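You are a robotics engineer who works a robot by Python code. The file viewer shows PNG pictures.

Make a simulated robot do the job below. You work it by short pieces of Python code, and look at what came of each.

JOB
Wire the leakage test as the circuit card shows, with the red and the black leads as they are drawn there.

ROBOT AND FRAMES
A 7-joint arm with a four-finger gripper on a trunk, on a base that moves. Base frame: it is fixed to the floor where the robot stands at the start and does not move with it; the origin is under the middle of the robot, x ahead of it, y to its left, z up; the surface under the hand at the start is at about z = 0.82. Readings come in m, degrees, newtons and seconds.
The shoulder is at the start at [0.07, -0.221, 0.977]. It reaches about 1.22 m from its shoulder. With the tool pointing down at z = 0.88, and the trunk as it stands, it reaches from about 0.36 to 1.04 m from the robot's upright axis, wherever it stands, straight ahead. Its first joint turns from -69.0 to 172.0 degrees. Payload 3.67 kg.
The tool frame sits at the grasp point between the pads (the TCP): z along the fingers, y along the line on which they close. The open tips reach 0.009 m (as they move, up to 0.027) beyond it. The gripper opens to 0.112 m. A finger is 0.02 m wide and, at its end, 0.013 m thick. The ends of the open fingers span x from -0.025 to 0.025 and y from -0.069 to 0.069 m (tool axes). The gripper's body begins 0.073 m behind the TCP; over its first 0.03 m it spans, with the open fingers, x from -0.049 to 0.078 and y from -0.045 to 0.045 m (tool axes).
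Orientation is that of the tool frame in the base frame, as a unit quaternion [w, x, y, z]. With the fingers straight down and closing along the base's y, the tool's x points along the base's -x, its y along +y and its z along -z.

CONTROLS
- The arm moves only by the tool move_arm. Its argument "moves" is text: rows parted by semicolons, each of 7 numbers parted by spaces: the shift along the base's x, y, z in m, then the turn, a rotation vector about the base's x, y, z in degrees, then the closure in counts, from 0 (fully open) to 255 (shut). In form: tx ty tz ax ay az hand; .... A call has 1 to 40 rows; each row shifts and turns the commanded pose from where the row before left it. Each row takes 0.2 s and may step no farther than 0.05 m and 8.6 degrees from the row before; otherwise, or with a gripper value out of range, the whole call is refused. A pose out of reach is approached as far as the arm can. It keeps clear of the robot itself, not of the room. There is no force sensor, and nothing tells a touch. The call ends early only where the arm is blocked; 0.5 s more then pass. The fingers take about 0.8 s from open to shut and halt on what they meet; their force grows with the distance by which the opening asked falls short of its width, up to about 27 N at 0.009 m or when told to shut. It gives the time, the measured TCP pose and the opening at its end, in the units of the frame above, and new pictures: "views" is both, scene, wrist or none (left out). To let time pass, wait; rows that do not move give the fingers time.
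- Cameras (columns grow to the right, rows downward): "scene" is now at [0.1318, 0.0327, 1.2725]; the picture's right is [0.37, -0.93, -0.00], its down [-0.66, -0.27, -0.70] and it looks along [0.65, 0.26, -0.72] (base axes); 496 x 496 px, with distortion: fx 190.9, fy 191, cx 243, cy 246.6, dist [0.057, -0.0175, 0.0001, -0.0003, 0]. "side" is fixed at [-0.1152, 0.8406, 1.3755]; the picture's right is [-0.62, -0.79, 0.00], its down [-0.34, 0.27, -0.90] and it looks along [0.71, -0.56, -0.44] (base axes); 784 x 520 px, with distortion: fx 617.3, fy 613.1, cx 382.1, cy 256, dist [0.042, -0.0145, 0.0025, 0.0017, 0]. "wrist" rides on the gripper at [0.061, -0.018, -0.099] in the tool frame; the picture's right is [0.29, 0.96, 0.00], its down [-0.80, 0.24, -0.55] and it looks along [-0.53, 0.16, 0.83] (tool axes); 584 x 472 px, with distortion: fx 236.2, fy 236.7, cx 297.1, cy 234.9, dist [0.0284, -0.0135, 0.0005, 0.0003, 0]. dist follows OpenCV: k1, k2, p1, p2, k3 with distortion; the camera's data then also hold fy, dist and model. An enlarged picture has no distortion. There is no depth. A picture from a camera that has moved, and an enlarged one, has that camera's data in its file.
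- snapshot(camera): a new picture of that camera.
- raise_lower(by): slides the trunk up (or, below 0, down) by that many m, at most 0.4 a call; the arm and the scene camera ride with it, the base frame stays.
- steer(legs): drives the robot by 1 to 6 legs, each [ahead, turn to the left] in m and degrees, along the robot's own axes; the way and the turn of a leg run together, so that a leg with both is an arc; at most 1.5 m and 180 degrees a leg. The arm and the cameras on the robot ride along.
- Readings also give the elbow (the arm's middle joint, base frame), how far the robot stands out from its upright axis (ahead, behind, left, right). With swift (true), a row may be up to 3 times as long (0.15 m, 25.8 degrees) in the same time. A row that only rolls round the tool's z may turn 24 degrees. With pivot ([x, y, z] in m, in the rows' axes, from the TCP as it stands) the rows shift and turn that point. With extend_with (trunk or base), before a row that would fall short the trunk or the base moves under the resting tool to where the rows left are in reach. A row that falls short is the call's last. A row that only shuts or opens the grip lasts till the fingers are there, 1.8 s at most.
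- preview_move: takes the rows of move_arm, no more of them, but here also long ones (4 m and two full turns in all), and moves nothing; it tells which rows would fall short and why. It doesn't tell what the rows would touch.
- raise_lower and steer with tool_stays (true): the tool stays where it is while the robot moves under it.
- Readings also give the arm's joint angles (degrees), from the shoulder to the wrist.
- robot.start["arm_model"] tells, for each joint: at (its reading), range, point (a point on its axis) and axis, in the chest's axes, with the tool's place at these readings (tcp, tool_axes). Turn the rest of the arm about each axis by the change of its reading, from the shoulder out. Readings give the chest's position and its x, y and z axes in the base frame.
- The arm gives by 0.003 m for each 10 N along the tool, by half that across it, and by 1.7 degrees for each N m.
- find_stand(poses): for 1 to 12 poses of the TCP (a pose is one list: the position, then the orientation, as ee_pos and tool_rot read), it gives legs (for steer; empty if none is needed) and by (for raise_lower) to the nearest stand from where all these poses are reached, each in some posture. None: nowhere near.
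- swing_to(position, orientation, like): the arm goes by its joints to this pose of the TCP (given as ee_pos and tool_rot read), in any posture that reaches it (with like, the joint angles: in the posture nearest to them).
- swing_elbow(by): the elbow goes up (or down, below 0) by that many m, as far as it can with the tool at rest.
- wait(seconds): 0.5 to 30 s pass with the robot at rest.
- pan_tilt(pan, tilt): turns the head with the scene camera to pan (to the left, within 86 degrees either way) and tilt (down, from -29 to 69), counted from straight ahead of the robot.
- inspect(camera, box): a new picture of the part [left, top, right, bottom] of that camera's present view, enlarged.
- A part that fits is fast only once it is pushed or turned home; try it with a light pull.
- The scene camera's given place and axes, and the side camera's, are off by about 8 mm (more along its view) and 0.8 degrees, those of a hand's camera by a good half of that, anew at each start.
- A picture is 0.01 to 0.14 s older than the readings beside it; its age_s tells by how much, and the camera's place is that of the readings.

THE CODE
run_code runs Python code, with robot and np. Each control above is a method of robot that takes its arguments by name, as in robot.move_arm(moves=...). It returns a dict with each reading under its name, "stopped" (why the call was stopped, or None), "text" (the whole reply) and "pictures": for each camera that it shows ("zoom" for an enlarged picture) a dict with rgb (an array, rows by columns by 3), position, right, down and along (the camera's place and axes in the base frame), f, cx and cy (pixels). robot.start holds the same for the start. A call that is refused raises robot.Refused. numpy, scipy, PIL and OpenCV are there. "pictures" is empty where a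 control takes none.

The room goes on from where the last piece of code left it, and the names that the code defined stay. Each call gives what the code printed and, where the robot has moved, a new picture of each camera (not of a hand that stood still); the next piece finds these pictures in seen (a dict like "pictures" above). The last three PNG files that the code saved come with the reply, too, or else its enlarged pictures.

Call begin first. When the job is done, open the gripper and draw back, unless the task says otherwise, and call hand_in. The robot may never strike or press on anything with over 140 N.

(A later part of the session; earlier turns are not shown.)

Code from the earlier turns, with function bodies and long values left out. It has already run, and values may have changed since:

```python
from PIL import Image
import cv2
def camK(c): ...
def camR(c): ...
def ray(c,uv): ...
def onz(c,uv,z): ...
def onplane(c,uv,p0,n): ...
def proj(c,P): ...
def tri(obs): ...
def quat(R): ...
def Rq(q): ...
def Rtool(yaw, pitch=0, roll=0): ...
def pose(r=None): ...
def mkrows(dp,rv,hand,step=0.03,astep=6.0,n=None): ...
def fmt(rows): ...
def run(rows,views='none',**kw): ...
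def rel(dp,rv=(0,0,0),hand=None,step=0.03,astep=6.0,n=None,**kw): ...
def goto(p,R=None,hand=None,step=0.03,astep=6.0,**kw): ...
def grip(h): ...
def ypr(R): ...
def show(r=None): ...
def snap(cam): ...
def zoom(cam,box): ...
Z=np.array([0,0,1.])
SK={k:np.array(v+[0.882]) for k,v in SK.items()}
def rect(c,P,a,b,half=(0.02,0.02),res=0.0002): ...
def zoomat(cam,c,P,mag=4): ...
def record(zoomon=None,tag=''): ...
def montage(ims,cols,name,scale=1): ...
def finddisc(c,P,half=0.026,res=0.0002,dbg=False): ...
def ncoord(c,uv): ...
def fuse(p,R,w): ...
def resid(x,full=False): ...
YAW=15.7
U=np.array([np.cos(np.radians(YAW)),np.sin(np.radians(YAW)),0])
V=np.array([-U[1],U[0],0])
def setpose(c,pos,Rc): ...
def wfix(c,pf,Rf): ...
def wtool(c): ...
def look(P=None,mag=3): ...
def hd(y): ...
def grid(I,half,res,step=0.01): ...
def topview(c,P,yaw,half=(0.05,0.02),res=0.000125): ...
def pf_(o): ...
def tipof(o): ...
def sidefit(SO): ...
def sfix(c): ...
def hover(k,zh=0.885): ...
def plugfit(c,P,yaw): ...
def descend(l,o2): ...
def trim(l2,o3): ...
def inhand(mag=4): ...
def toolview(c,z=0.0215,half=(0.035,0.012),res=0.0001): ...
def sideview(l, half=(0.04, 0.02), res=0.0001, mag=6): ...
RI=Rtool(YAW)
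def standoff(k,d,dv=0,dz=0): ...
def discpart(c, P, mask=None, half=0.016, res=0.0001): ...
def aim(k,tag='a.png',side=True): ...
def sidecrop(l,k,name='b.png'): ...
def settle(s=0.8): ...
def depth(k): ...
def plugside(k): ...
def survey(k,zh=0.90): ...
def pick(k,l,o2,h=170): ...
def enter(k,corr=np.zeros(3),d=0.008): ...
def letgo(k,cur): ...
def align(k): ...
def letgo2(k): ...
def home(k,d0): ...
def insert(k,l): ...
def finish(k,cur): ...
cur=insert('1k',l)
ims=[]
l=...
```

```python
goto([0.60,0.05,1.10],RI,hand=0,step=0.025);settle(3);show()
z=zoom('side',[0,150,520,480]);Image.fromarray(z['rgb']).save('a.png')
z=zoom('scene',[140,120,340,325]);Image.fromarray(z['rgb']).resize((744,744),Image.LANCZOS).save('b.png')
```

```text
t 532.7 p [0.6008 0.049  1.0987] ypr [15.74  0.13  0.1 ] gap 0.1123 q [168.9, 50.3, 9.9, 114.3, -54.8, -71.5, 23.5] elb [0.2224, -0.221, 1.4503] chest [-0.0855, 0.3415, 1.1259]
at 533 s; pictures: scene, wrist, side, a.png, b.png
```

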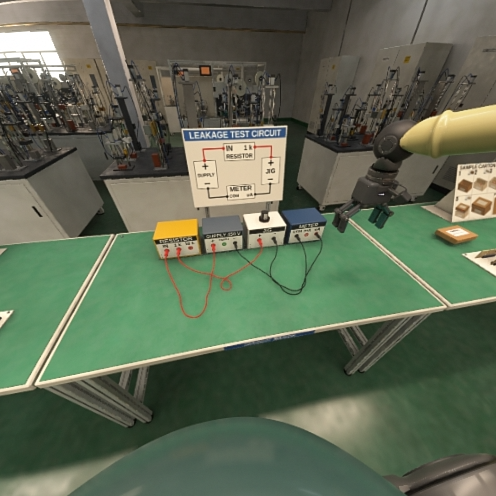

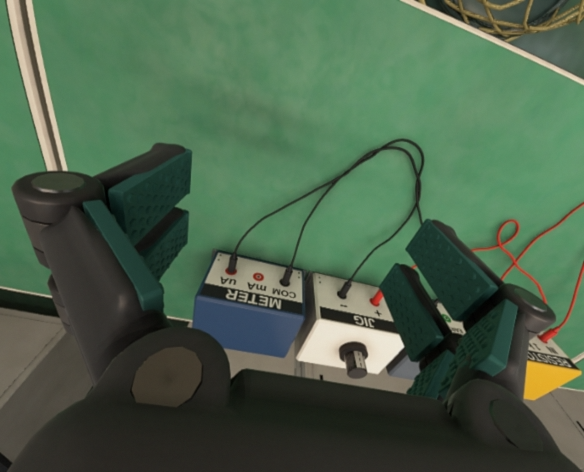

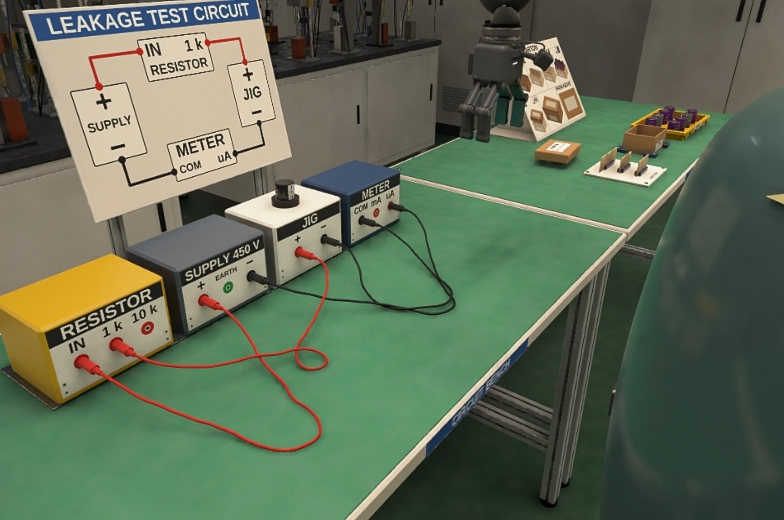

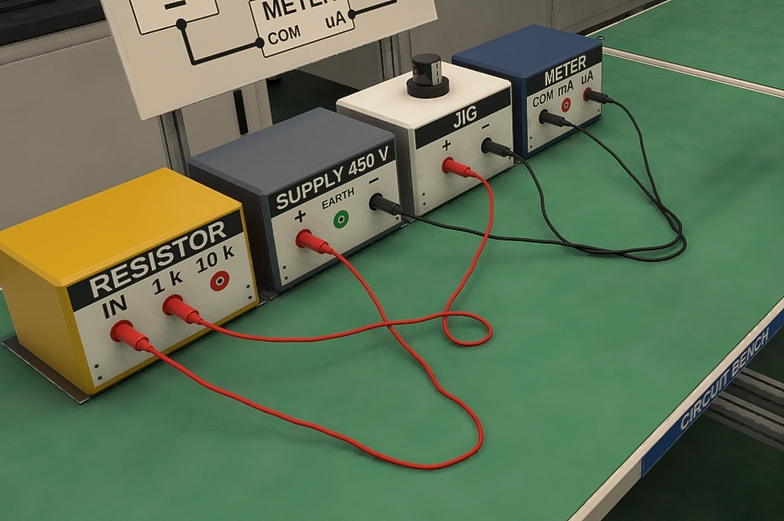

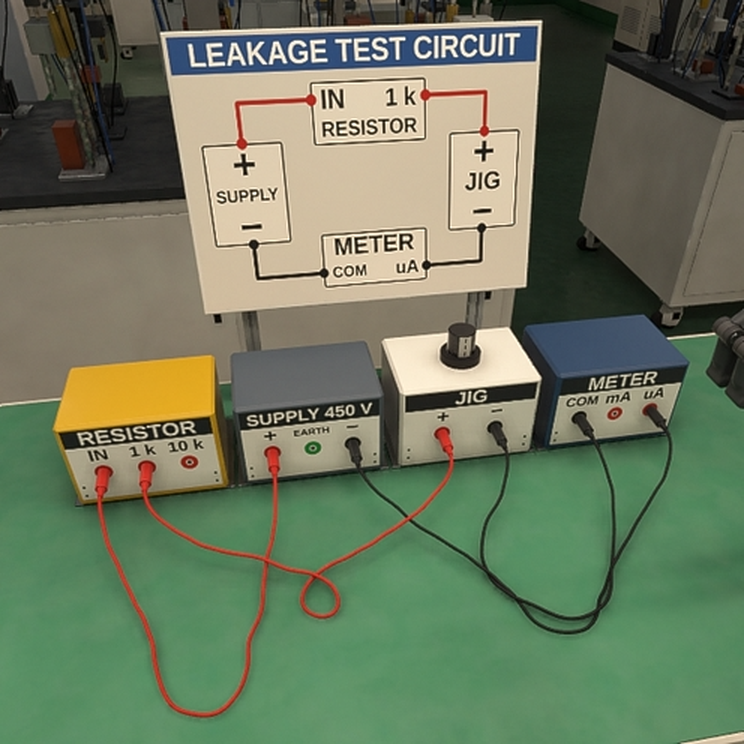

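Request:
hand_in()

```text
Handed in.
```

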